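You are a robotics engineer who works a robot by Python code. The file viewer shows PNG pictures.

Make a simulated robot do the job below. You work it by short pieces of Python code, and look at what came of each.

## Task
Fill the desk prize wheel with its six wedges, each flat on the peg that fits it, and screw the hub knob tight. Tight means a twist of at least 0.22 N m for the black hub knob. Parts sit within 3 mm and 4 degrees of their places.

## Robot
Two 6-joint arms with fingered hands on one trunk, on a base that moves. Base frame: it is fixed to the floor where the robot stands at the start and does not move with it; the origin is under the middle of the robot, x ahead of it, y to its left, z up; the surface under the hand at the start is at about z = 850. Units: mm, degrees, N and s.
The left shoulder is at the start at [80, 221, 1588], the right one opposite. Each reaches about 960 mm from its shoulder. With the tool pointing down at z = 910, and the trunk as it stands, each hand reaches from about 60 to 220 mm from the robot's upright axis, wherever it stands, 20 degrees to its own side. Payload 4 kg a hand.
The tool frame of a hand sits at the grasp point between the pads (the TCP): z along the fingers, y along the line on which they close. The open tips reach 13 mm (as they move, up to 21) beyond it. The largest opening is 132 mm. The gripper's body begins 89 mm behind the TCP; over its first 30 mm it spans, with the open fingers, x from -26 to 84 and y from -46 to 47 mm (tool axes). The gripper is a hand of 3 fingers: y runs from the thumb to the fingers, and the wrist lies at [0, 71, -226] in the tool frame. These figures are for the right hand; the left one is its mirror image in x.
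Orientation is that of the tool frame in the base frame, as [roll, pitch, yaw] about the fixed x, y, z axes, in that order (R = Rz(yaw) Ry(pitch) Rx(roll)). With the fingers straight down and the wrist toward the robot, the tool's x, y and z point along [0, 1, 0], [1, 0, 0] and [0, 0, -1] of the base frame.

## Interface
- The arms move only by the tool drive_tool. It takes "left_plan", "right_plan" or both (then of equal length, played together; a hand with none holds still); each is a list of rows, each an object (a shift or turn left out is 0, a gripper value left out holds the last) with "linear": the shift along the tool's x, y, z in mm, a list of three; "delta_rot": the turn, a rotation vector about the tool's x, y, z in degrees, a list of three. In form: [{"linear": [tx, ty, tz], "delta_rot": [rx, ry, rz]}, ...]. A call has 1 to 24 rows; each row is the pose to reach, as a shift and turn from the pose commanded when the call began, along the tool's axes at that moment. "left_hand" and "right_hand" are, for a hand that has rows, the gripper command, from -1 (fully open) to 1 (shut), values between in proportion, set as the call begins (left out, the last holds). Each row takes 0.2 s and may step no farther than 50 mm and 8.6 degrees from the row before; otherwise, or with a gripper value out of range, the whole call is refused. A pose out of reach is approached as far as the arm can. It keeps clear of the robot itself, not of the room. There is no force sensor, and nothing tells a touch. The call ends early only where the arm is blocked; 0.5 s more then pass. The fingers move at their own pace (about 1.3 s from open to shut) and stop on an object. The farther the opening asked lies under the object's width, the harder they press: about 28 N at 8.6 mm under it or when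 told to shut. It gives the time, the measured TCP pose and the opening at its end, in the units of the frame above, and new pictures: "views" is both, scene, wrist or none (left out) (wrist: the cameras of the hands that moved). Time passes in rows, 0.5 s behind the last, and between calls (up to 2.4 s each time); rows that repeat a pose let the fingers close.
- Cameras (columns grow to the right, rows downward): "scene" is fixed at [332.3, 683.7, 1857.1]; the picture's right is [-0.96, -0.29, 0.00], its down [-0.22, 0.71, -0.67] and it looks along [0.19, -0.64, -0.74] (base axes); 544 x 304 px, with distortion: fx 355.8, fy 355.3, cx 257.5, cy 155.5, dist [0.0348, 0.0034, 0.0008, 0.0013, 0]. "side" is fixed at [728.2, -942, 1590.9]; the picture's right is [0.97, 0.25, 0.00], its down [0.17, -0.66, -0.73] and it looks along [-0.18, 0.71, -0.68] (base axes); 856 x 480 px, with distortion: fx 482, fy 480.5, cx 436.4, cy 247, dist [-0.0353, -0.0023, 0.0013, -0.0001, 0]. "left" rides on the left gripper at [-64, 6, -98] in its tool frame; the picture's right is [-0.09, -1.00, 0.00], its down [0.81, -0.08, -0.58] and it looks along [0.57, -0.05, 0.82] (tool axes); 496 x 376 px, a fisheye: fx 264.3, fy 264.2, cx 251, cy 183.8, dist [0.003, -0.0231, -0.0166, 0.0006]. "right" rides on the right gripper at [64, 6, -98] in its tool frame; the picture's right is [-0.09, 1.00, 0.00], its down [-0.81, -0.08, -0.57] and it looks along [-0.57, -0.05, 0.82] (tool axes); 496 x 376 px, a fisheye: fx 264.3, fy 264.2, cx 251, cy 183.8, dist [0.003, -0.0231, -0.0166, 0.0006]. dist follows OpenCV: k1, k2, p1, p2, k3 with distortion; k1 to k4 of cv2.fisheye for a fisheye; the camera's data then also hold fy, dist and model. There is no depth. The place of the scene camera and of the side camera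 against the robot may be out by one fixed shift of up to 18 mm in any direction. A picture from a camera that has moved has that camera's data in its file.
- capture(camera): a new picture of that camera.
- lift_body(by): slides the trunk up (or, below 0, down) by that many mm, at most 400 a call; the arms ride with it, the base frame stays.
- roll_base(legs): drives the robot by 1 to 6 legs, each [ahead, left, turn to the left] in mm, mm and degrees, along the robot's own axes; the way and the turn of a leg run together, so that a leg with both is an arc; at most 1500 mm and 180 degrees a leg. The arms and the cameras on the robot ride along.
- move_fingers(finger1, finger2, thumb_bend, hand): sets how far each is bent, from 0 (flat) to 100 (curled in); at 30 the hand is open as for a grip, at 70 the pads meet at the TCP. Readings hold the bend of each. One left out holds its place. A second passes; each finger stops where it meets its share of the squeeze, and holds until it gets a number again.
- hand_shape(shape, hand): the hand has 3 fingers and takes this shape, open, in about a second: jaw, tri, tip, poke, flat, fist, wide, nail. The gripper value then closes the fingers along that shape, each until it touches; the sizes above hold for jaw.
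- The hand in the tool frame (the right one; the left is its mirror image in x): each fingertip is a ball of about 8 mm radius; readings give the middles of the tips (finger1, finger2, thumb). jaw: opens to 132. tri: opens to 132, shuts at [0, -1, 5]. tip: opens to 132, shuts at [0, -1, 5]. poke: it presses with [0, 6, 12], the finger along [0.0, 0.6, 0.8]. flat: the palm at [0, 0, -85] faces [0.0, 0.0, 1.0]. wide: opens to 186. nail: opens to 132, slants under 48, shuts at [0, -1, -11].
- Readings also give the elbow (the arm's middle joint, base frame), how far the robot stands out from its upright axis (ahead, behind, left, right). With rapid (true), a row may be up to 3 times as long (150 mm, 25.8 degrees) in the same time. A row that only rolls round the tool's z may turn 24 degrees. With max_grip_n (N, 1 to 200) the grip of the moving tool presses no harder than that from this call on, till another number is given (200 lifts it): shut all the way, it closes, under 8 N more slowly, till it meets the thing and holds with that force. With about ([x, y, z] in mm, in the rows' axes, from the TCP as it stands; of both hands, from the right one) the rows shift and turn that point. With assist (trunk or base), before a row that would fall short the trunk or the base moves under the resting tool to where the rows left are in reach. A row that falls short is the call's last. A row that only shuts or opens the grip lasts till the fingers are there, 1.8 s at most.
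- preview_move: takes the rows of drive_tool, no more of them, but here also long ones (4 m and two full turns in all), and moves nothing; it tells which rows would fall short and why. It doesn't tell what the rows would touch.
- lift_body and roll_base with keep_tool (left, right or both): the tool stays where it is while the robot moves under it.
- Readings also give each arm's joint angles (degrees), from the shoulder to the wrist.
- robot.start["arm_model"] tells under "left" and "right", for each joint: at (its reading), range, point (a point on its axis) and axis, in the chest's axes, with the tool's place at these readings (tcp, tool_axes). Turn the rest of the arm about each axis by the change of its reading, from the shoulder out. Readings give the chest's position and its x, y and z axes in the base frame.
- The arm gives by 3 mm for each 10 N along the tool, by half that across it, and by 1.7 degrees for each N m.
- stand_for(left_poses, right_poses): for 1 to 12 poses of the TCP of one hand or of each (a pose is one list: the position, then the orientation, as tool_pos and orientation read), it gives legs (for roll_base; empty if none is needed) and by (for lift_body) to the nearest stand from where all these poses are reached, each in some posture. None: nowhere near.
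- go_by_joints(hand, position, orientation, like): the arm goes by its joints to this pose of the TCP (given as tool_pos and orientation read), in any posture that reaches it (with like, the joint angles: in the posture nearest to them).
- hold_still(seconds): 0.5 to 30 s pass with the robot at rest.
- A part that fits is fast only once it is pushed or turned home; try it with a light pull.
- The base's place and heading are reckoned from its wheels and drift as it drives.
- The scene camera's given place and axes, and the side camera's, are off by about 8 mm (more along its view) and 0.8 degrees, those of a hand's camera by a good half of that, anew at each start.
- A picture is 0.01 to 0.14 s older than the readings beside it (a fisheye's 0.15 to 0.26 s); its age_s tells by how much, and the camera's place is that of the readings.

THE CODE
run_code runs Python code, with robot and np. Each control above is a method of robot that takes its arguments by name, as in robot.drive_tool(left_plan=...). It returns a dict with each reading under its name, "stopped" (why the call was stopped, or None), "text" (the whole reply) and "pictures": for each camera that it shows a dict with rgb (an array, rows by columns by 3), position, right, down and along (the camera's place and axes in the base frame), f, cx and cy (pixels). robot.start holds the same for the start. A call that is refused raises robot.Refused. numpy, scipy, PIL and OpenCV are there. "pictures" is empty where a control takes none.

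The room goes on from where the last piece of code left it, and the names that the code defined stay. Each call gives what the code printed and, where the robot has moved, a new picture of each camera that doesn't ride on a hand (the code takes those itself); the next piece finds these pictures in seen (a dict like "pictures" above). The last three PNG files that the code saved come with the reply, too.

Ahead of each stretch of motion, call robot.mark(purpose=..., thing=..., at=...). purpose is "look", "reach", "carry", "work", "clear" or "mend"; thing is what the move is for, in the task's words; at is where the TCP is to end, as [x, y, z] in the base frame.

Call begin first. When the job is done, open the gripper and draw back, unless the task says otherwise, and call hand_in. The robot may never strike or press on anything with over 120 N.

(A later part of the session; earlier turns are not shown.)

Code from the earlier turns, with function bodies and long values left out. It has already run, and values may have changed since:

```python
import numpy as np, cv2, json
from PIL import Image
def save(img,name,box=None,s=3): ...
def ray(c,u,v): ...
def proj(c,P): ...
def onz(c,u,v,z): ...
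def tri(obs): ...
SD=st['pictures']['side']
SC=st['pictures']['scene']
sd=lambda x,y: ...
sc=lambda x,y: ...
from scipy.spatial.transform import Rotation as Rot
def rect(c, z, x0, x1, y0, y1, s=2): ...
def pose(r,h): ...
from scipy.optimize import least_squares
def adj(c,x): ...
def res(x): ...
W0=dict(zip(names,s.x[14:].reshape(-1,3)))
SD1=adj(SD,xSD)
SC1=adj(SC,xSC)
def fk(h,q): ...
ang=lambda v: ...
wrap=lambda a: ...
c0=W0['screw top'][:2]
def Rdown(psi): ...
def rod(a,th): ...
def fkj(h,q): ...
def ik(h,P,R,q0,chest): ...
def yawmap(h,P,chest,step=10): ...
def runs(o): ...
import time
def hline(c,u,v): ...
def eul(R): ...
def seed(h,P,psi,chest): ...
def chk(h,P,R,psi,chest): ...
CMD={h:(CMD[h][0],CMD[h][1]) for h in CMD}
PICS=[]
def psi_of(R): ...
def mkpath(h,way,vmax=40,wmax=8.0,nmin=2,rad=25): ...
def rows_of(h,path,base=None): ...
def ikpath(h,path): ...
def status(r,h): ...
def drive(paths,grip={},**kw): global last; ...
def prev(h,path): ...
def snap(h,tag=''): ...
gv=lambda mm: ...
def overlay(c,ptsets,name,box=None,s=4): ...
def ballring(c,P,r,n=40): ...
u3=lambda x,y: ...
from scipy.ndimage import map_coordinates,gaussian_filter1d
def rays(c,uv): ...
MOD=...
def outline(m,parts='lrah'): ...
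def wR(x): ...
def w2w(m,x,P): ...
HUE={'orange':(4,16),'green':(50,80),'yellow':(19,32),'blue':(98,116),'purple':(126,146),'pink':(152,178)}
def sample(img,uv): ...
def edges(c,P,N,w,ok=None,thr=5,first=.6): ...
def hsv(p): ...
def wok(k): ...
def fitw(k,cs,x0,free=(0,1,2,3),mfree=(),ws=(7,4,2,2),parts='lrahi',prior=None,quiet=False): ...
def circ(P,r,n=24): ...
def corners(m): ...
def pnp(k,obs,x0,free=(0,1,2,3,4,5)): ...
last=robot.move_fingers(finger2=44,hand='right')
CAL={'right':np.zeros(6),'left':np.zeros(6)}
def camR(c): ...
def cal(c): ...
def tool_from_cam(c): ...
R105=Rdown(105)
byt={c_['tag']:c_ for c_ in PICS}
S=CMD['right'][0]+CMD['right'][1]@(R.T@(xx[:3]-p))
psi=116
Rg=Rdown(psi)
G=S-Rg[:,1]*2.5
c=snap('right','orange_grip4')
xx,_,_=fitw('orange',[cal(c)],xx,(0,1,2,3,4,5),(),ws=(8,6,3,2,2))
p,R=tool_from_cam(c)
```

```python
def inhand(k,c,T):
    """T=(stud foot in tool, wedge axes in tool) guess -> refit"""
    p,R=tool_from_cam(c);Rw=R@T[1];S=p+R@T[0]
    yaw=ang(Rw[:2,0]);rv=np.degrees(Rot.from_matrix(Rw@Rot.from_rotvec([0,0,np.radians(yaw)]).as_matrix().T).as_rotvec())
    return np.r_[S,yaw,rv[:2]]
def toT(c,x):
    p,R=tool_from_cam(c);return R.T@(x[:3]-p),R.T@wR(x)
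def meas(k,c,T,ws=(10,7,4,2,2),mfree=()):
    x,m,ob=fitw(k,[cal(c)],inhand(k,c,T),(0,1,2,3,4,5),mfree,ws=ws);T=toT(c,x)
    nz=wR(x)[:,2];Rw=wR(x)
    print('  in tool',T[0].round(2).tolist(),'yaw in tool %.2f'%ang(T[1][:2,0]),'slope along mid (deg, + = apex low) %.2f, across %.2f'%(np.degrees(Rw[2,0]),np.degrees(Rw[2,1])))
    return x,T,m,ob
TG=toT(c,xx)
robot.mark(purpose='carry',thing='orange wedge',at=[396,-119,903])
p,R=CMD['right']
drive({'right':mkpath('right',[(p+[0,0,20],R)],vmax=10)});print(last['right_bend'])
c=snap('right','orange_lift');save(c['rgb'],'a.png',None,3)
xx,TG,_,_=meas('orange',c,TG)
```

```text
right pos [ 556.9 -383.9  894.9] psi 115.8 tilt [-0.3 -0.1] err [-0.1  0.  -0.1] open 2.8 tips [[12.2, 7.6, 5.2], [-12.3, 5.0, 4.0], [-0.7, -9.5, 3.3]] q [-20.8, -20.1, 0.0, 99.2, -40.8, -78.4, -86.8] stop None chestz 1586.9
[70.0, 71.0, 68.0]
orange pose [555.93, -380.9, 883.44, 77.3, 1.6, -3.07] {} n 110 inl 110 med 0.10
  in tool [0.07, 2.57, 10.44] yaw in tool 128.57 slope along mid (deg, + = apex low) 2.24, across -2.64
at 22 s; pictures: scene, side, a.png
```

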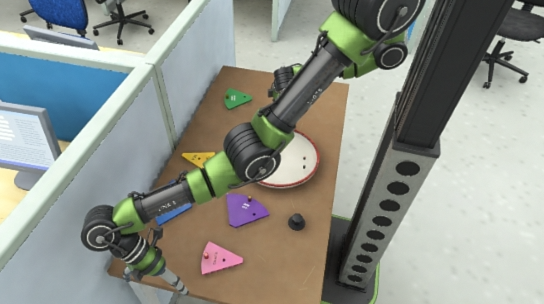

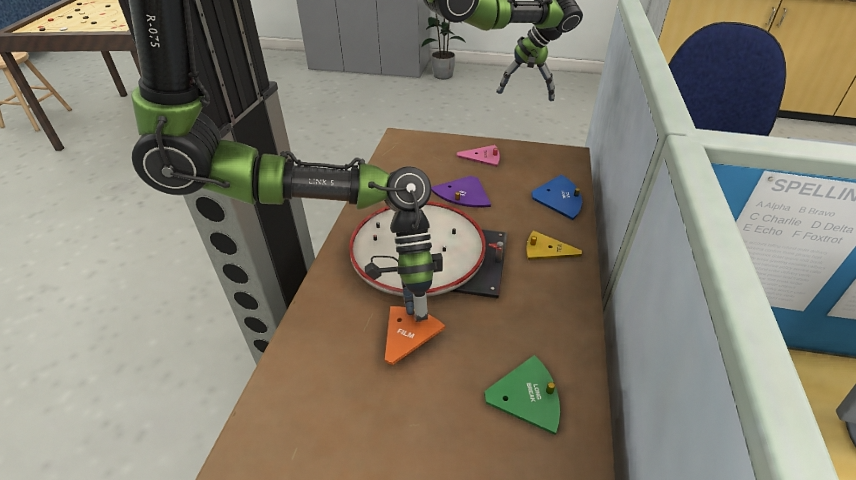

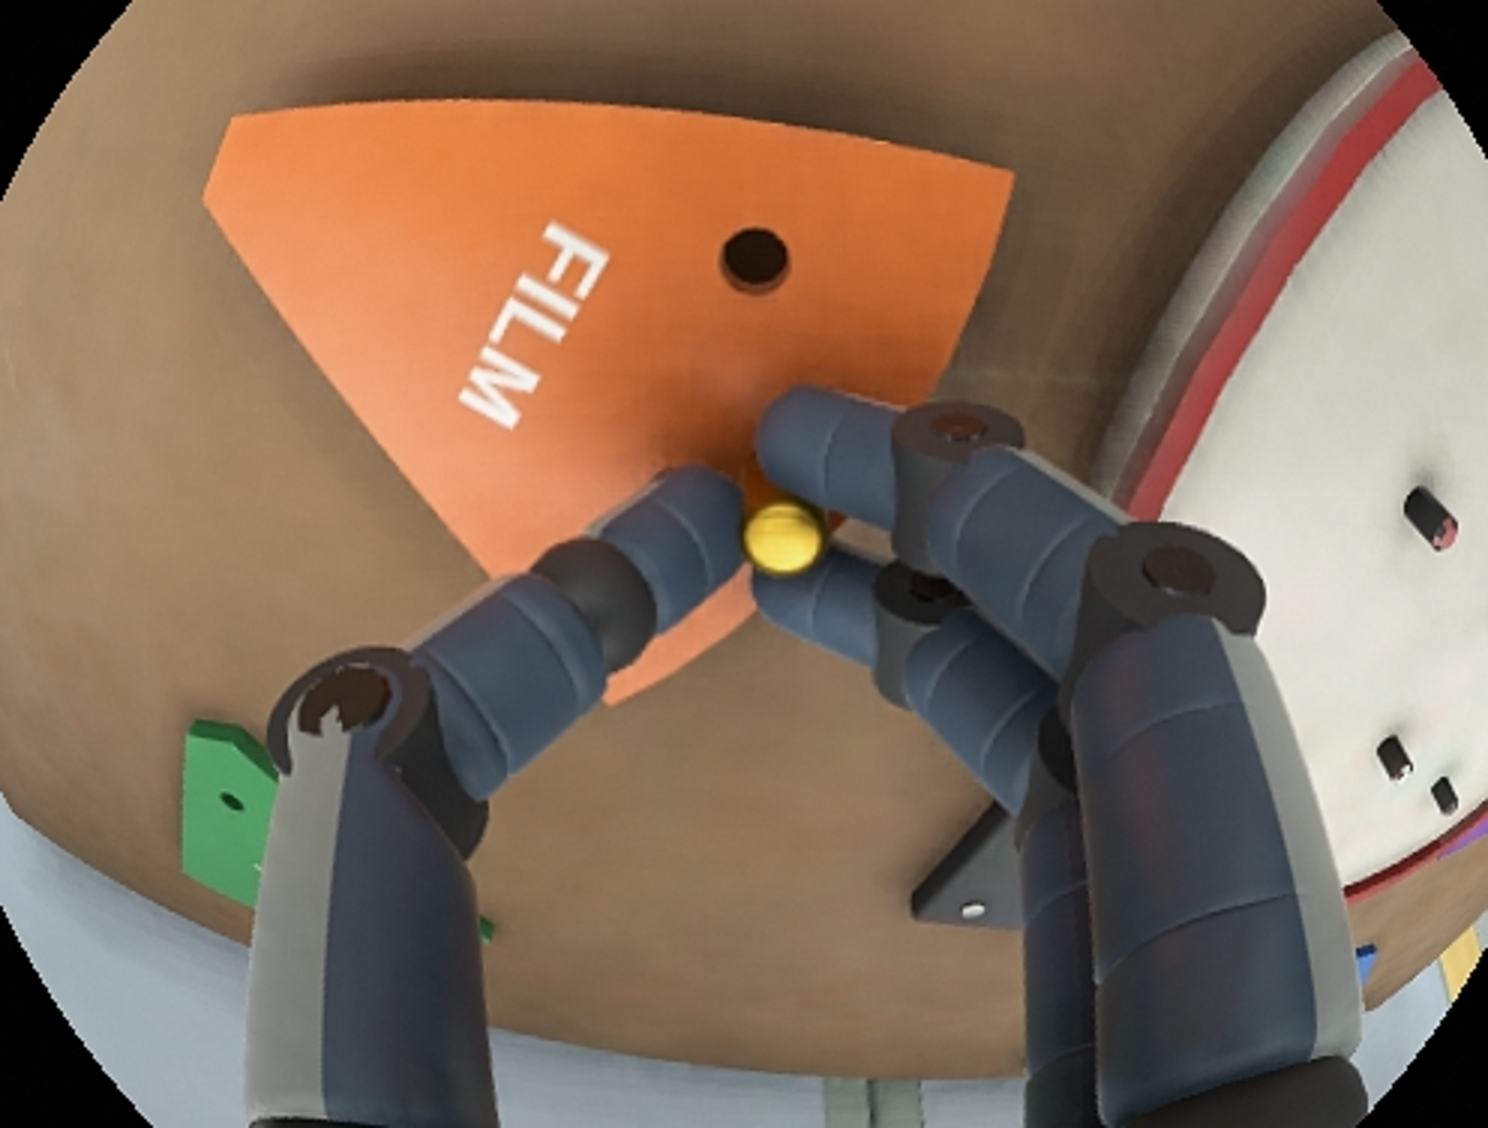

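```python
p,R=CMD['right']
path=mkpath('right',[([p[0]-5,p[1]+8,945],Rdown(119)),([470,-250,955],Rdown(152))],vmax=35,wmax=7)
print(len(path),ikpath('right',path)[:,-2:].T)
drive({'right':path});print(last['right_bend'])
c=snap('right','orange_mid');save(c['rgb'],'a.png',None,3)
xx,TG,_,_=meas('orange',c,TG)
```

```text
8 [[ 0.1  0.   0.   0.   0.   0.   0.   0.2]
 [35.7 32.7 31.3 30.7 29.8 28.8 27.8 27.6]]
right pos [ 469.2 -251.8  956.6] psi 152.3 tilt [-0.1 -0.2] err [-0.8 -1.8  1.6] open 2.8 tips [[12.2, 7.6, 5.2], [-12.3, 5.0, 4.0], [-0.7, -9.5, 3.3]] q [-61.4, -25.8, 0.0, 113.6, -40.0, -87.9, -89.3] stop None chestz 1586.9
[70.0, 71.0, 68.0]
orange pose [469.71, -253.08, 951.98, 113.1, 28.6, 18.44] {} n 78 inl 64 med 0.20
  in tool [1.27, -0.39, 4.28] yaw in tool 130.95 slope along mid (deg, + = apex low) 31.61, across 5.41
at 24 s; pictures: scene, side, a.png
```

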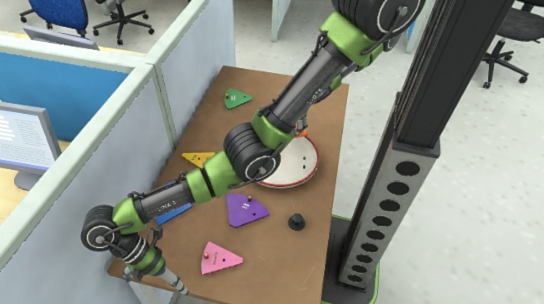

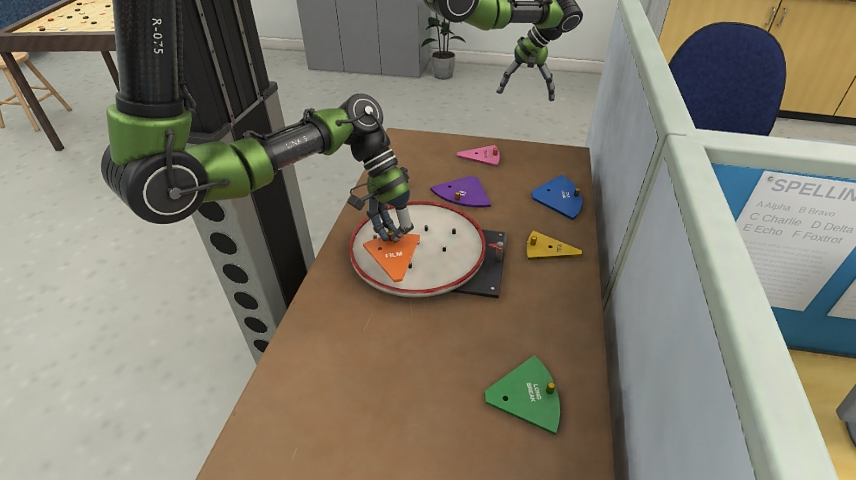

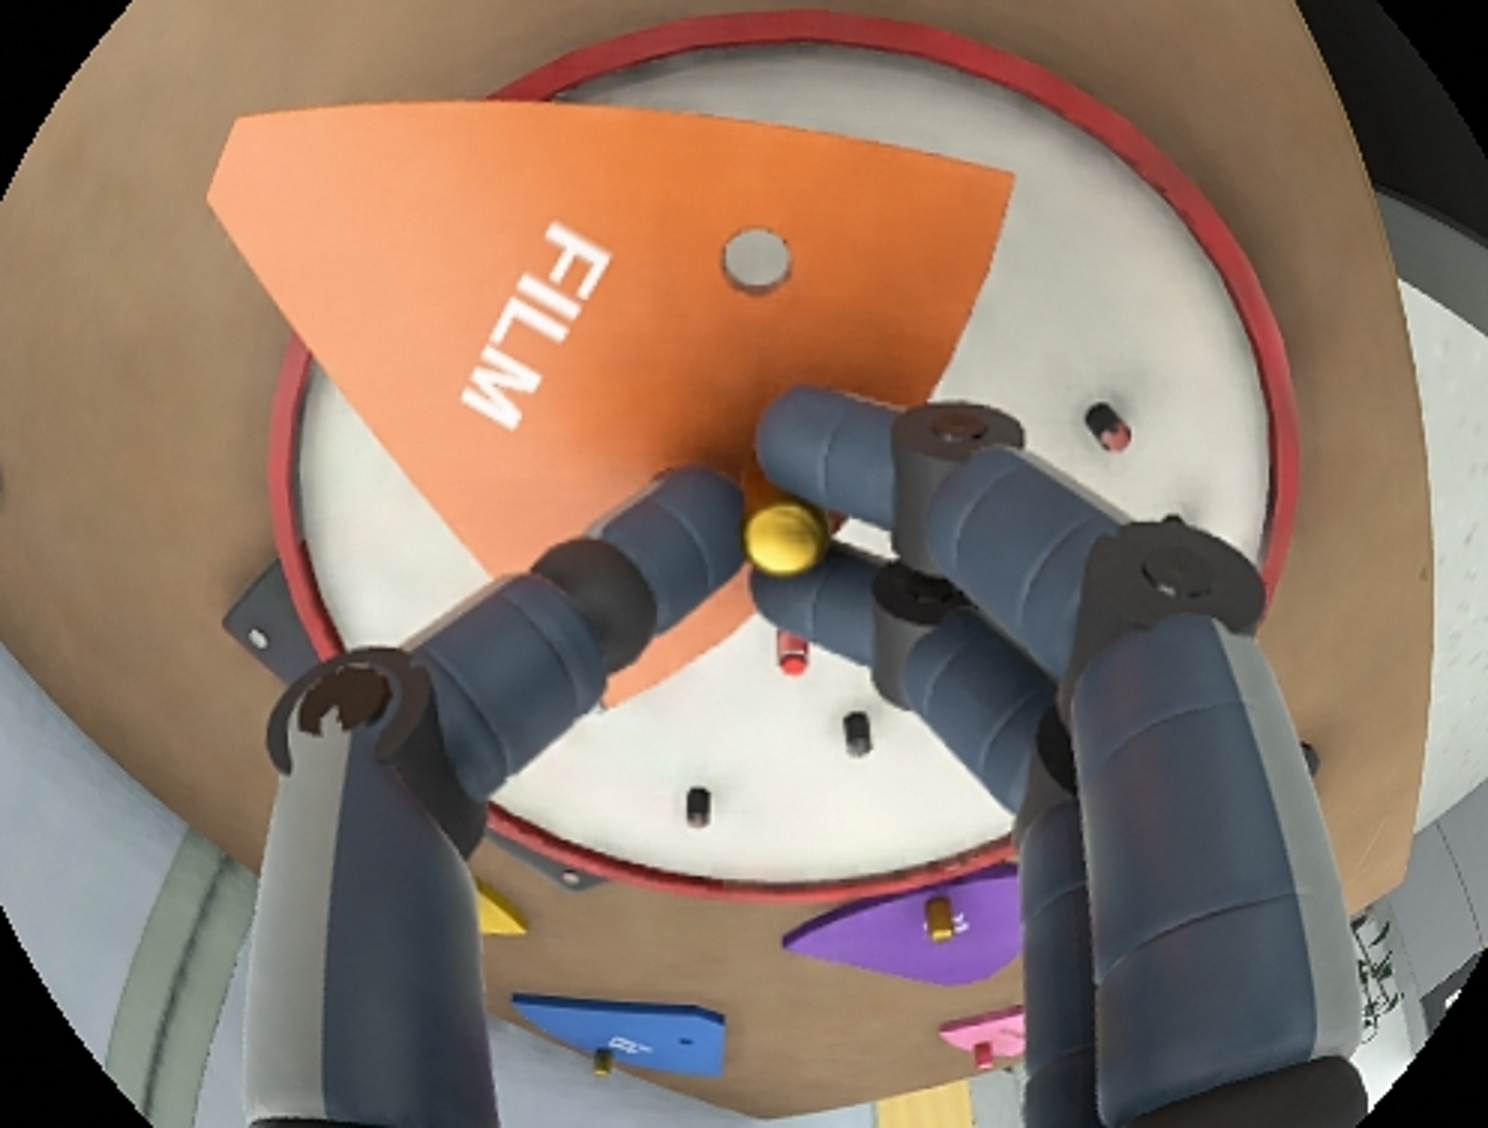

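```python
def edges(c,P,N,w,ok=None,thr=5,first=.6,T=None):
    if 'coef' not in c['cache']:
        from scipy.ndimage import spline_filter
        c['cache']['coef']=[spline_filter(c['rgb'][...,i].astype(float),3) for i in range(3)]
    co=c['cache']['coef'];H,Wd=co[0].shape
    uv=proj(c,P);T=np.cross(N,[0,0,1.]) if T is None else T;t=proj(c,P+.3*T)-uv;t/=np.linalg.norm(t,axis=1)[:,None]+1e-9
    n=np.c_[t[:,1],-t[:,0]];n*=np.sign(((proj(c,P+.3*N)-uv)*n).sum(1))[:,None]
    s=np.arange(-w-2,w+2.01,.25);G=uv[:,None]+s[None,:,None]*n[:,None]
    smp=lambda g:np.stack([map_coordinates(k,[g[...,1],g[...,0]],order=3,mode='nearest',prefilter=False) for k in co],-1)
    pr_=sum(smp(G+o*t[:,None]) for o in(-.7,0,.7))/3
    g=np.linalg.norm(gaussian_filter1d(pr_,2.4,axis=1,order=1),axis=2)*4
    E=np.zeros_like(uv);V=np.zeros(len(uv),bool);front=(P-c['position'])@c['along']>5
    for i in range(len(uv)):
        if not(front[i] and 3<uv[i,0]<Wd-4 and 3<uv[i,1]<H-4):continue
        if c['model']=='fisheye' and np.hypot(uv[i,0]-c['cx'],uv[i,1]-c['cy'])>262:continue
        gi=g[i];mx=gi[8:-8].max()
        js=[j for j in range(8,len(s)-8) if gi[j]>=gi[j-1] and gi[j]>gi[j+1] and gi[j]>max(thr,first*mx) and (ok is None or ok(pr_[i,j-8],pr_[i,j+8]))]
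        if not js:continue
        j=js[0];dj=.5*(gi[j-1]-gi[j+1])/(gi[j-1]-2*gi[j]+gi[j+1])
        E[i]=uv[i]+(s[j]+.25*dj)*n[i];V[i]=True
    return E,n,V
for c_ in PICS+[SD,SC,SD1,SC1]: c_['cache']={}
def snap(h,tag=''):
    r=robot.capture(camera=h);c=r['pictures'][h];c.update(tag=tag,h=h,pose=pose(last,h),tips=np.array(last[h+'_fingertips']),cache={},cmd=CMD[h]);PICS.append(c);return c
HUE['orange']=(4,13)
def wok(k):
    def f(a,b):
        h,s,v=hsv(a);return HUE[k][0]<=h<=HUE[k][1] and s>dict(orange=85,blue=125,yellow=110).get(k,55) and v>70
    return f
def meas(k,c,T,ws=(6,4,2,2),mfree=()):
    x0=inhand(k,c,T)
    x,m,ob=fitw(k,[cal(c)],x0,(0,1,2,3,4,5),mfree,ws=ws,prior=(x0,np.array([4,4,4,6,6,6.])));T=toT(c,x);Rw=wR(x)
    print('  in tool',T[0].round(2).tolist(),'yaw in tool %.2f'%ang(T[1][:2,0]),'slope along mid (deg, + = apex low) %.2f, across %.2f'%(np.degrees(Rw[2,0]),np.degrees(Rw[2,1])))
    return x,T,m,ob
byt={c_['tag']:c_ for c_ in PICS}
TG=toT(byt['orange_lift'],np.array([555.93,-380.9,883.44,77.3,1.6,-3.07]))
xx,TG,_,_=meas('orange',c,TG)
# wheel model
PEG={'pink':'p1','blue':'p2','yellow':'p3','green':'p4','orange':'p5','purple':'p6'}
WM=dict(ro=149.,ri=142.,zr=6.,rp=3.5,hp=12.,rs=3.7,hs=24.)
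for k,pn in PEG.items(): WM[k+'x'],WM[k+'y']=W0[pn][:2]-c0
def wh2w(x,P): return np.atleast_2d(P)@wR(x).T+x[:3]
def wheelpts(wm,x,c):
    cam=wR(x).T@(c['position']-x[:3]);P=[];N=[];T=[];L=[]
    t=np.linspace(0,2*np.pi,120,endpoint=False);n=np.c_[np.cos(t),np.sin(t),0*t];tt=np.cross(n,[0,0,1.])
    for r_,sg,nm in((wm['ro'],1,'ro'),(wm['ri'],-1,'ri')):
        P.append(n*r_+[0,0,wm['zr']]);N.append(sg*n);T.append(tt);L+=[nm]*120
    for k in list(PEG)+['screw']:
        b=np.array([0,0,0.]) if k=='screw' else np.array([wm[k+'x'],wm[k+'y'],0]);r_,h_=(wm['rs'],wm['hs']) if k=='screw' else (wm['rp'],wm['hp'])
        a0=np.arctan2(*(cam-b)[[1,0]])
        for da,zz,side in[(d,0,0) for d in np.linspace(-1.1,1.1,5)]+[(np.pi+d,h_,0) for d in np.linspace(-1.1,1.1,5)]+[(s*np.pi/2,h_*f,1) for s in(1,-1) for f in(.2,.4,.6,.8)]:
            u=np.array([np.cos(a0+da),np.sin(a0+da),0]);P.append([b+u*r_+[0,0,zz]]);N.append([-u]);T.append([[0,0,1.] if side else np.cross(u,[0,0,1.])]);L.append(k)
    R=wR(x);return np.vstack(P)@R.T+x[:3],np.vstack(N)@R.T,np.vstack(T)@R.T,np.array(L)
def isred(p): h,s,v=hsv(p);return (h<5 or h>170) and s>110 and v>70
def iswhite(p): h,s,v=hsv(p);return s<45 and v>105
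def wheelobs(wm,x,c,w,use=None):
    P,N,T,L=wheelpts(wm,x,c);E=np.zeros((len(P),2));n=E.copy();V=np.zeros(len(P),bool)
    rim=(L=='ro')|(L=='ri')
    E[rim],n[rim],V[rim]=edges(c,P[rim],N[rim],w,lambda a,b:isred(a) and not isred(b),T=T[rim],first=.4)
    # keep only rim edges whose wall is hidden from the camera
    V[rim]&=((c['position']-P[rim])*N[rim]).sum(1)<0
    E[~rim],n[~rim],V[~rim]=edges(c,P[~rim],N[~rim],min(w,5),lambda a,b:iswhite(a) and b.sum()<a.sum()-90,T=T[~rim],thr=15,first=.5)
    if use is not None: V&=np.isin(L,use)
    return E,n,V,L
xw=np.array([502.5,-186.5,881,0,0,0.])
cc=cal(c);E,n,V,L=wheelobs(WM,xw,cc,6)
overlay(cc,[wheelpts(WM,xw,cc)[0],E[V]],'a.png',(70,0,450,320),4)
```

```text
orange pose [467.65, -250.4, 945.91, 113.64, 3.79, -1.43] {} n 116 inl 111 med 0.14
  in tool [-0.17, 2.68, 10.34] yaw in tool 128.51 slope along mid (deg, + = apex low) 2.90, across -2.83
at 24 s; pictures: a.png
```

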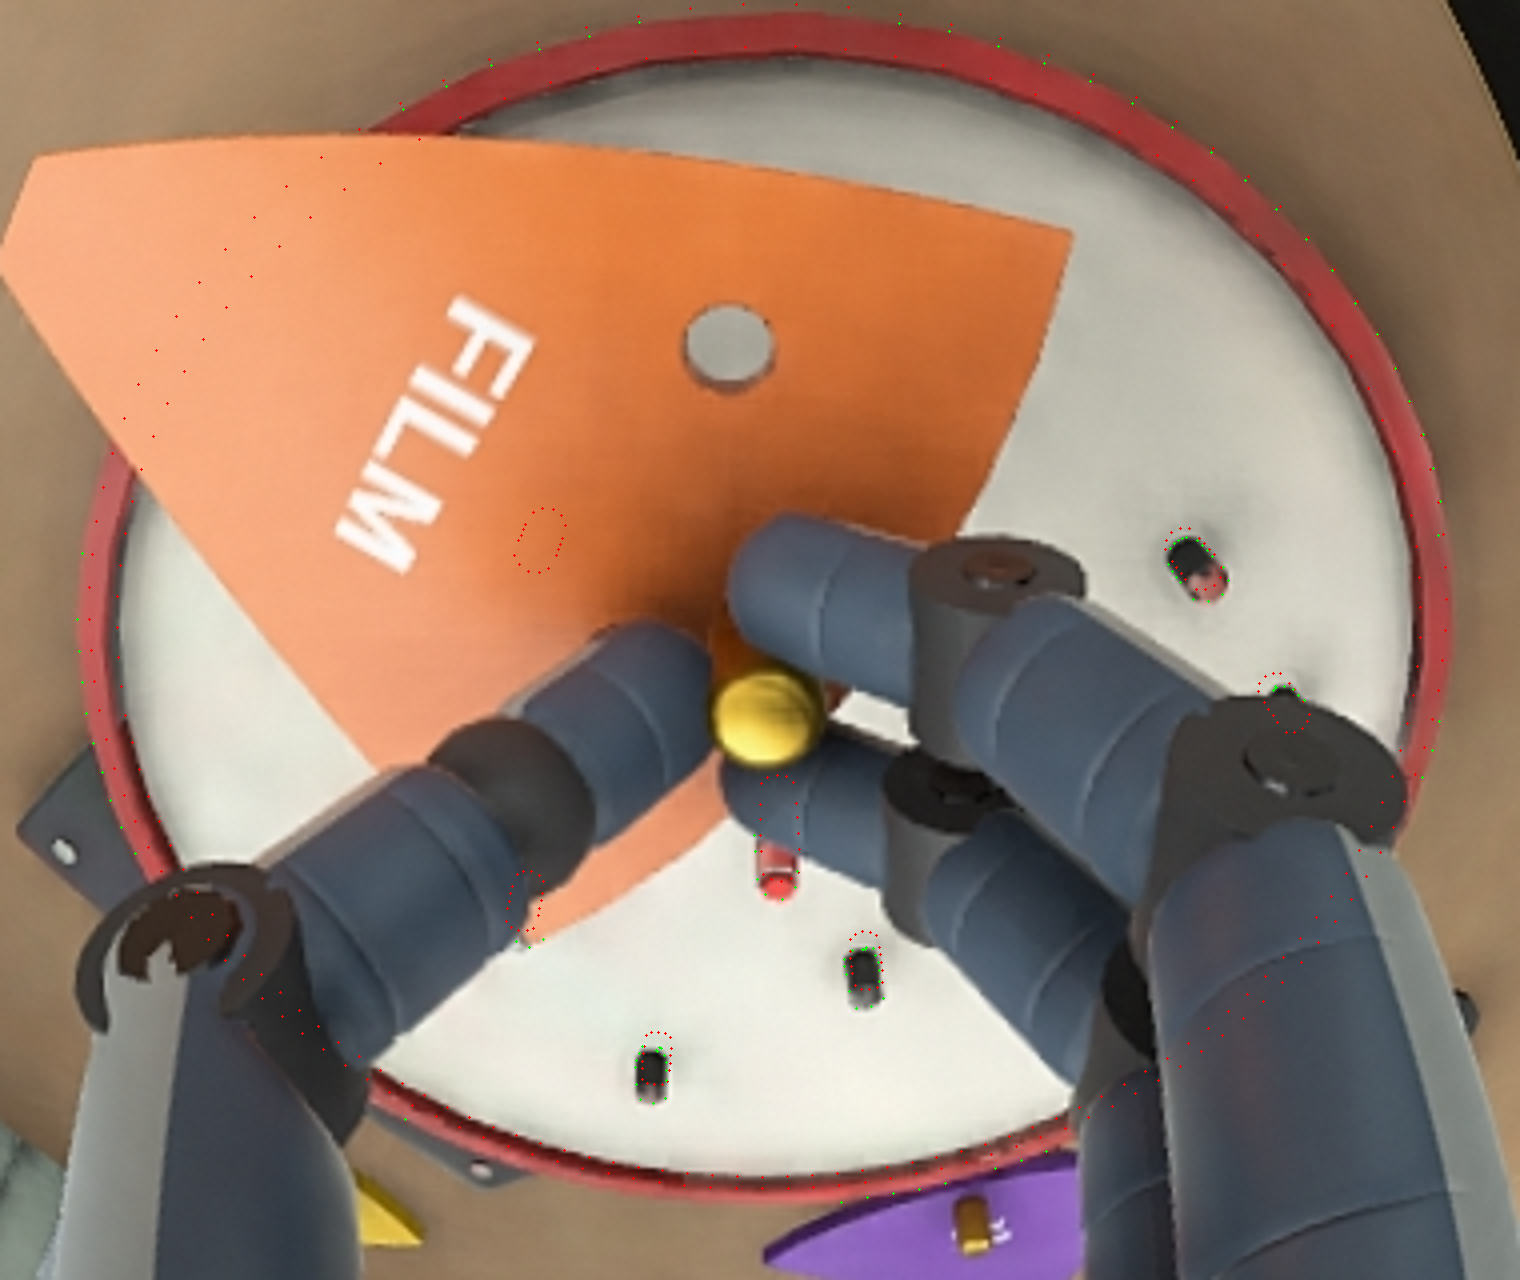

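```python
def wheelpts(wm,x,c):
    cam=wR(x).T@(c['position']-x[:3]);P=[];N=[];T=[];L=[]
    t=np.linspace(0,2*np.pi,120,endpoint=False);n=np.c_[np.cos(t),np.sin(t),0*t];tt=np.cross(n,[0,0,1.])
    for r_,sg,nm,zz in((wm['ro'],1,'ro',wm['zr']),(wm['ri'],-1,'ri',wm['zr']),(wm['ri'],1,'rf',0)):
        P.append(n*r_+[0,0,zz]);N.append(sg*n);T.append(tt);L+=[nm]*120
    da=np.r_[np.linspace(-1.1,1.1,5),np.pi+np.linspace(-1.1,1.1,5),[np.pi/2]*4,[-np.pi/2]*4];fz=np.r_[[0]*5,[1]*5,[.2,.4,.6,.8]*2];side=np.arange(18)>=10
    for k in list(PEG)+['screw']:
        b=np.array([0,0,0.]) if k=='screw' else np.array([wm[k+'x'],wm[k+'y'],0]);r_,h_=(wm['rs'],wm['hs']) if k=='screw' else (wm['rp'],wm['hp'])
        a=np.arctan2(*(cam-b)[[1,0]])+da;u=np.c_[np.cos(a),np.sin(a),0*a]
        P.append(b+u*r_+np.outer(fz*h_,[0,0,1]));N.append(-u);T.append(np.where(side[:,None],[0,0,1.],np.c_[u[:,1],-u[:,0],0*a]));L+=[k]*18
    R=wR(x);return np.vstack(P)@R.T+x[:3],np.vstack(N)@R.T,np.vstack(T)@R.T,np.array(L)
def isred(p): h,s,v=hsv(p);return (h<5 or h>170) and s>100 and v>70
def isrim(p): h,s,v=hsv(p);return ((h<5 or h>165) and s>60)
def wheelobs(wm,x,c,w,use=None):
    P,N,T,L=wheelpts(wm,x,c);E=np.zeros((len(P),2));n=E.copy();V=np.zeros(len(P),bool)
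    rim=(L=='ro')|(L=='ri');rf=L=='rf';pg=~(rim|rf)
    E[rim],n[rim],V[rim]=edges(c,P[rim],N[rim],w,lambda a,b:isred(a) and not isred(b),T=T[rim],first=.4)
    E[rf],n[rf],V[rf]=edges(c,P[rf],N[rf],w,lambda a,b:iswhite(a) and isrim(b),T=T[rf],first=.5)
    V[~pg]&=((c['position']-P[~pg])*N[~pg]).sum(1)<0
    E[pg],n[pg],V[pg]=edges(c,P[pg],N[pg],min(w,5),lambda a,b:iswhite(a) and b.sum()<a.sum()-90,T=T[pg],thr=15,first=.5)
    if use is not None: V&=np.isin(L,use)
    return E,n,V,L
def fitwheel_multi(cs,sig,xw,wm,mfree,ws=(6,3,2)):
    d=np.zeros((len(cs),6));xw=xw.copy();wm=dict(wm)
    for w in ws:
        obs=[wheelobs(wm,xw,adj(c,d[i]),w) for i,c in enumerate(cs)]
        def f(v):
            x=np.r_[v[:3],0,0,0];m=dict(wm);m.update(zip(mfree,v[3:3+len(mfree)]));dd=v[3+len(mfree):].reshape(-1,6);r=[]
            for c,(E,n,V,L),di,sg in zip(cs,obs,dd,sig):
                ca=adj(c,di);P=wheelpts(m,x,ca)[0][V];e=((proj(ca,P)-E[V])*n[V]).sum(1)/.3
                r.append(np.sign(e)*np.sqrt(np.log1p(e*e/(w/2)**2))*(w/2));r.append(2*di/np.repeat(sg,3))
            return np.concatenate(r)
        s=least_squares(f,np.r_[xw[:3],[wm[k] for k in mfree],d.ravel()],max_nfev=25)
        xw[:3]=s.x[:3];wm.update(zip(mfree,s.x[3:3+len(mfree)]));d=s.x[3+len(mfree):].reshape(-1,6)
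    return xw,wm,d,obs
WM['hp']=10;xw[2]=883
cs=[SD1,SC1]+[cal(byt[t]) for t in('orange_mid','orange_hi','orange_lo2','orange_lift')]
t0=time.time()
xw,WM1,d,obs=fitwheel_multi(cs,[(4,.3)]*2+[(1,.25)]*4,xw,WM,list(WM))
print(time.time()-t0,xw);print({k:round(float(v),2) for k,v in WM1.items()});print(d.round(2).tolist())
for k in PEG: v=np.array([WM1[k+'x'],WM1[k+'y']]);print(k,np.linalg.norm(v).round(2),ang(v).round(2))
ca=adj(cs[2],d[2]);overlay(ca,[wheelpts(WM1,xw,ca)[0],obs[2][0][obs[2][2]]],'a.png',(70,0,450,320),4)
ca=adj(cs[0],d[0]);overlay(ca,[wheelpts(WM1,xw,ca)[0],obs[0][0][obs[0][2]]],'b.png',(345,195,495,300),10)
```

```text
19.51785969734192 [ 504.3 -187.2  886.9    0.     0.     0. ]
{'ro': 147.37, 'ri': 140.4, 'zr': 5.95, 'rp': 3.83, 'hp': 11.21, 'rs': 3.98, 'hs': 22.24, 'pinkx': 3.67, 'pinky': -72.89, 'bluex': 61.41, 'bluey': -6.98, 'yellowx': 69.64, 'yellowy': 53.56, 'greenx': 6.88, 'greeny': 49.53, 'orangex': -102.19, 'orangey': 34.16, 'purplex': -94.55, 'purpley': -8.26}
[[-0.63, 2.61, 4.22, -0.03, -0.07, -0.05], [0.8, -0.44, 1.47, -0.12, -0.09, -0.0], [0.76, -0.31, -0.31, 0.02, 0.07, -0.23], [-0.39, 1.3, 0.52, 0.22, 0.15, 0.16], [-0.25, -0.52, -0.13, -0.03, -0.08, 0.1], [-0.13, -0.6, -0.43, 0.1, -0.06, 0.09]]
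pink 72.99 -87.12
blue 61.8 -6.49
yellow 87.85 37.56
green 50.0 82.09
orange 107.75 161.52
purple 94.91 -175.01
at 24 s; pictures: a.png, b.png
```

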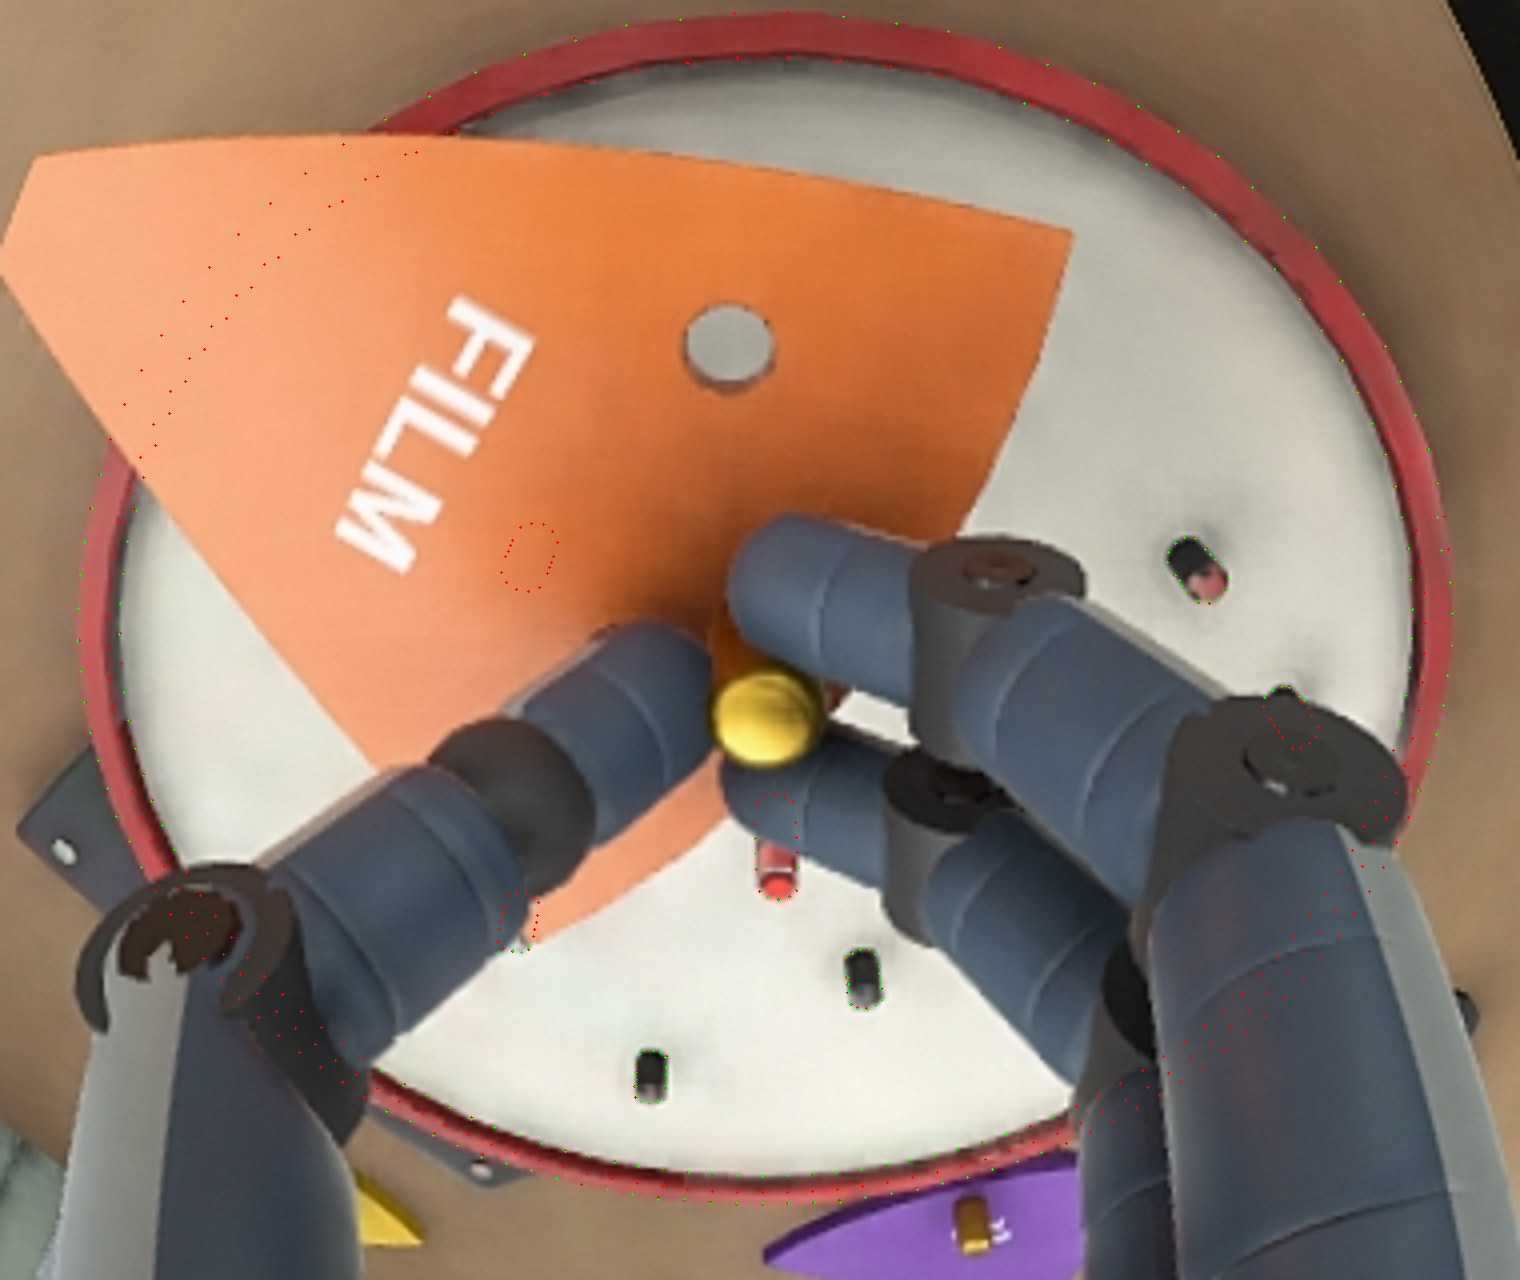

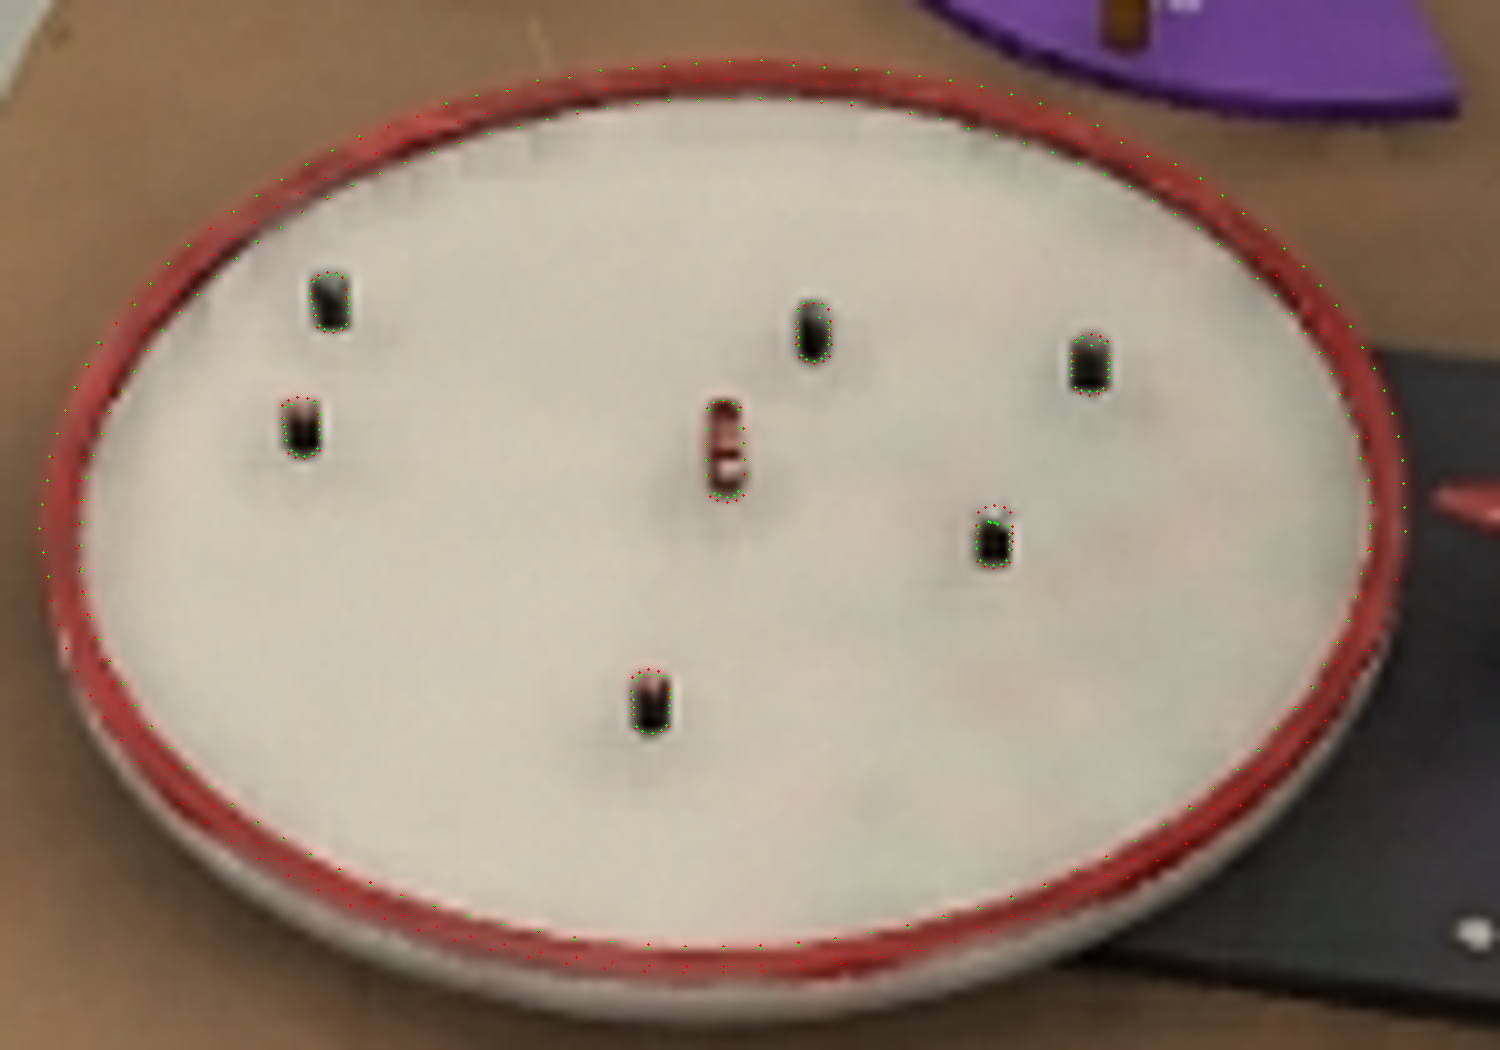

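```python
WM=WM1;XW=xw.copy();TH=7.5
s_=0.993
for a_ in('R','xi','hx','hy','rh','sx'): MOD['orange'][a_]*=s_
xx,TG,_,_=meas('orange',byt['orange_mid'],TG)
def seat(k,xw,dz=0):
    m=MOD[k];pg=wh2w(xw,[WM[k+'x'],WM[k+'y'],0])[0];yaw=ang(pg-xw[:3])-ang([m['hx'],m['hy']])
    x=np.array([0,0,0,yaw,0,0.]);x[:3]=pg+[0,0,TH+dz]-w2w(m,x,[m['hx'],m['hy'],0])[0];return x
def toolfor(x,T):
    R=wR(x)@T[1].T;return x[:3]-R@T[0],R
def fitwheel(c,x0,ws=(5,3,2),use=None,sig=(3,3,3,3,.25,.25)):
    x=np.array(x0,float);c=cal(c) if 'h' in c else c
    for w in ws:
        E,n,V,L=wheelobs(WM,x,c,w,use)
        def f(v):
            e=((proj(c,wheelpts(WM,v,c)[0][V])-E[V])*n[V]).sum(1)/.3
            return np.r_[np.sign(e)*np.sqrt(np.log1p(e*e/(w/2)**2))*(w/2),2*(v-x0)/sig]
        x=least_squares(f,x,max_nfev=30).x
    e=((proj(c,wheelpts(WM,x,c)[0][V])-E[V])*n[V]).sum(1)
    print('wheel',x.round(2).tolist(),{l:(int((L[V]==l).sum()),round(float(np.median(abs(e[L[V]==l]))),2)) for l in np.unique(L[V])})
    return x,E[V]
xs_=seat('orange',XW);print(xs_)
pa,Ra=toolfor(seat('orange',XW,32),TG);pb,Rb=toolfor(seat('orange',XW,16),TG);print(pa,pb,psi_of(Ra))
path=mkpath('right',[(pa,Ra),(pb,Rb,15)],vmax=35,wmax=7);print(ikpath('right',path)[:,-2:].T)
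drive({'right':path+[path[-1]]})
c=snap('right','orange_hov')
xx,TG,_,ob=meas('orange',c,TG);xw,Ew=fitwheel(c,XW)
cc=cal(c);overlay(cc,[wheelpts(WM,xw,cc)[0],Ew,w2w(MOD['orange'],xx,outline(MOD['orange'])[0])],'a.png',None,3)
print('seat',seat('orange',xw).round(2).tolist())
```

```text
orange pose [467.43, -250.77, 946.67, 113.64, 3.79, -1.44] {} n 116 inl 111 med 0.14
  in tool [0.27, 2.7, 9.58] yaw in tool 128.51 slope along mid (deg, + = apex low) 2.89, across -2.83
[ 397.7 -119.4  894.4  147.6    0.     0. ]
[ 400.2 -118.1  936. ] [ 400.2 -118.1  920. ] -173.7478249097152
[[ 0.2  0.   0.   0.   0.   0.   0.2  0. ]
 [27.4 27.1 27.2 27.9 24.9 22.1 21.4 21.4]]
right pos [ 400.  -118.9  919.1] psi -173.7 tilt [ 0.6 -4.2] err [-0.2 -0.8 -0.9] open 2.8 tips [[12.2, 7.6, 5.2], [-12.3, 5.0, 4.0], [-0.7, -9.5, 3.3]] q [-86.0, -12.3, 0.0, 97.3, -40.6, -82.6, -97.3] stop None chestz 1586.9
orange pose [397.85, -119.52, 909.76, 147.91, 0.32, 0.24] {} n 114 inl 108 med 0.11
  in tool [0.29, 2.64, 9.56] yaw in tool 128.44 slope along mid (deg, + = apex low) 0.37, across -0.14
wheel [504.17, -188.1, 884.59, -0.24, 0.08, -0.17] {np.str_('green'): (18, 0.13), np.str_('purple'): (3, 0.09), np.str_('rf'): (15, 0.09), np.str_('ro'): (23, 0.14), np.str_('screw'): (16, 0.28), np.str_('yellow'): (18, 0.06)}
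seat [397.82, -119.87, 891.83, 147.4, 0.0, 0.0]
at 26 s; pictures: scene, side, a.png
```

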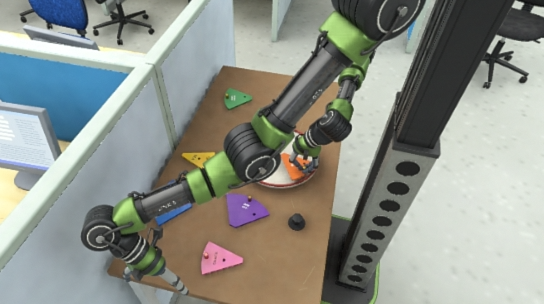

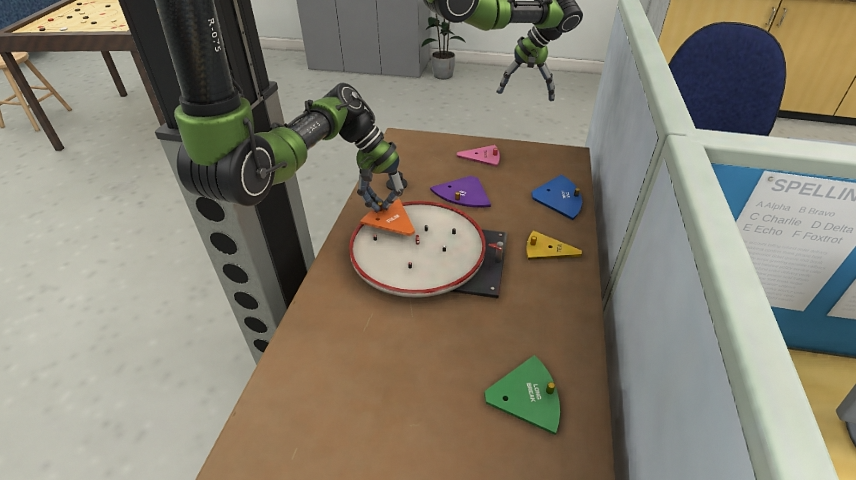

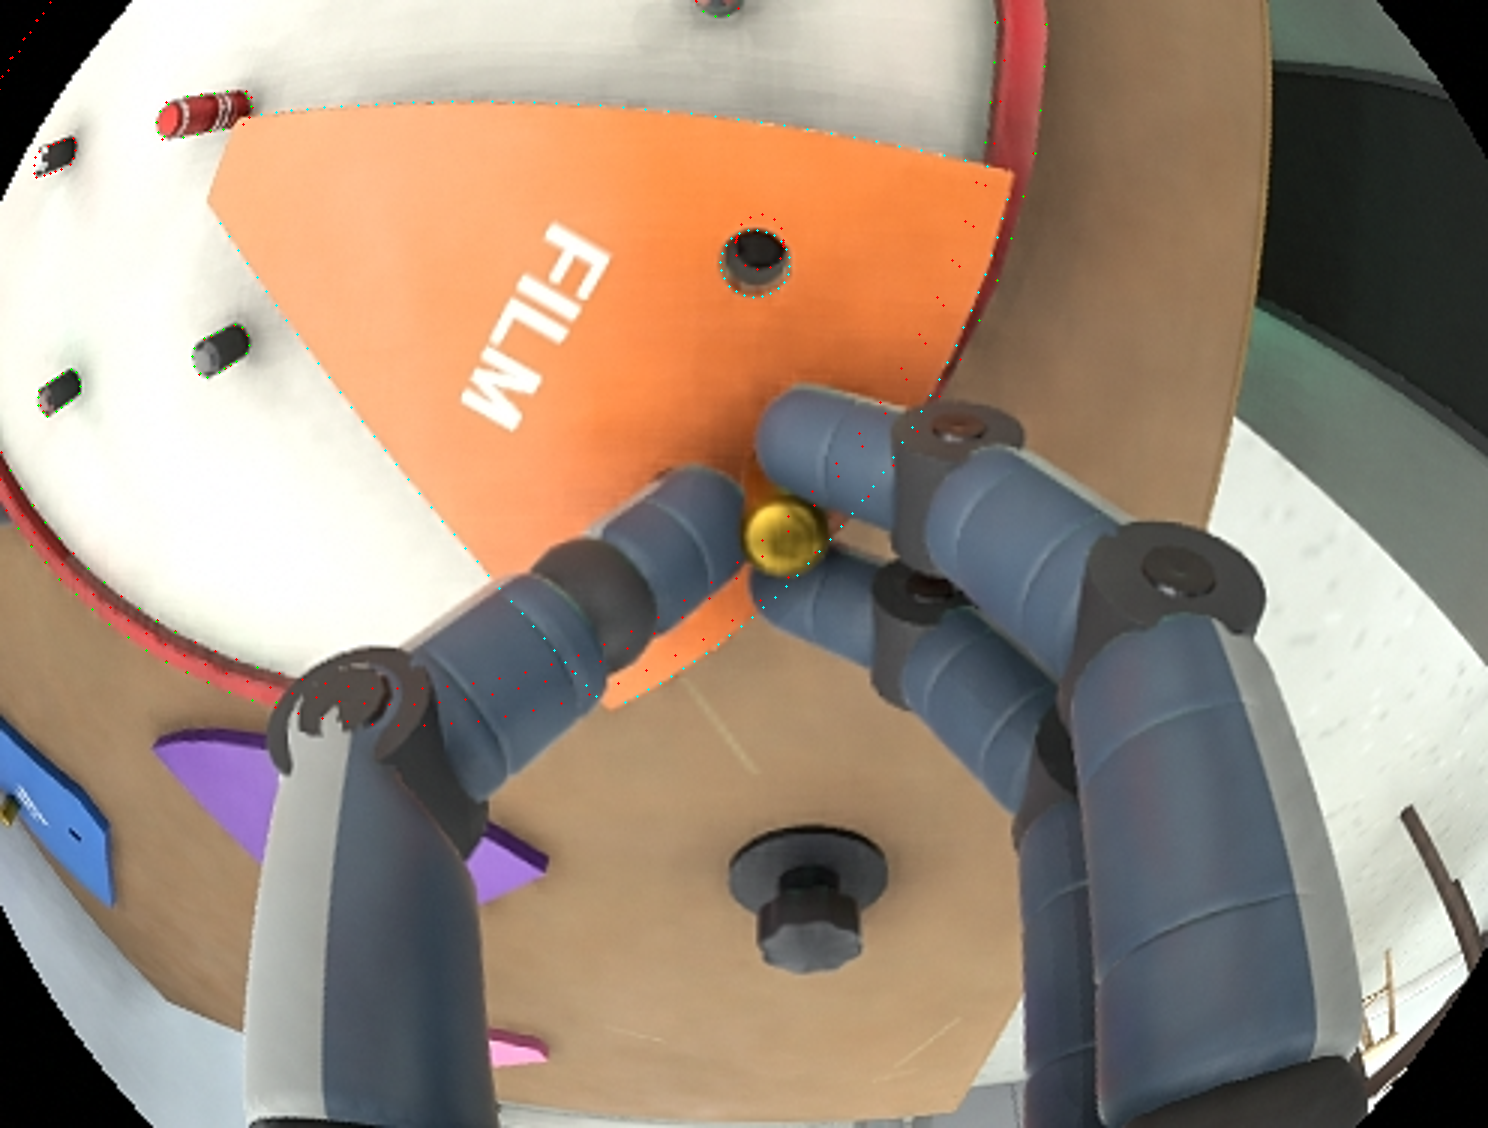

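```python
def corr(h,xnow,xwant):
    """tool pose that takes the held part from xnow to xwant (both measured in one picture)"""
    dR=wR(xwant)@wR(xnow).T;p,R=CMD[h];off=p-tool_from_cam(PICS[-1])[0]
    return xwant[:3]+off+dR@(p-(xnow[:3]+off)),dR@R
a=overlay(cc,[wheelpts(WM,xw,cc)[0],w2w(MOD['orange'],xx,outline(MOD['orange'])[0])],None,(232,65,272,105),16)
def want(k,xw,dz):
    x=seat(k,xw,dz);x[4:]=xw[4:];return x
pa,Ra=corr('right',xx,want('orange',xw,13.5));pb,Rb=corr('right',xx,want('orange',xw,0.3));print(CMD['right'][0],pa,pb)
drive({'right':mkpath('right',[(pa,Ra),(pb,Rb)],vmax=4)})
c=snap('right','orange_in')
xx,TG2,_,ob=meas('orange',c,TG);xw,Ew=fitwheel(c,xw)
cc=cal(c);overlay(cc,[wheelpts(WM,xw,cc)[0],Ew,w2w(MOD['orange'],xx,outline(MOD['orange'])[0])],'a.png',None,3)
print('seat',seat('orange',xw).round(2).tolist())
Image.fromarray(np.hstack([a,overlay(cc,[wheelpts(WM,xw,cc)[0]],None,(232,65,272,105),16)])).save('b.png')
```

```text
[ 400.2 -118.1  920. ] [ 400.1 -118.5  915.6] [ 400.1 -118.5  902.4]
right pos [ 400.5 -117.7  903.2] psi -174.2 tilt [ 1.3 -4.6] err [0.4 0.8 0.8] open 2.8 tips [[12.2, 7.6, 5.2], [-12.2, 4.3, 4.2], [-0.7, -9.5, 3.3]] q [-86.4, -11.5, 0.0, 93.5, -41.5, -81.3, -94.8] stop None chestz 1587.3
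orange pose [397.71, -120.04, 893.7, 146.27, -0.18, 0.3] {} n 118 inl 103 med 0.17
  in tool [0.24, 2.84, 9.09] yaw in tool 129.38 slope along mid (deg, + = apex low) 0.15, across 0.32
wheel [503.22, -187.8, 886.65, -0.23, 0.13, -0.34] {np.str_('green'): (18, 0.08), np.str_('rf'): (11, 0.06), np.str_('ro'): (31, 0.14), np.str_('screw'): (18, 0.22), np.str_('yellow'): (14, 0.06)}
seat [396.86, -119.59, 893.62, 147.41, 0.0, 0.0]
at 28 s; pictures: scene, side, a.png, b.png
```

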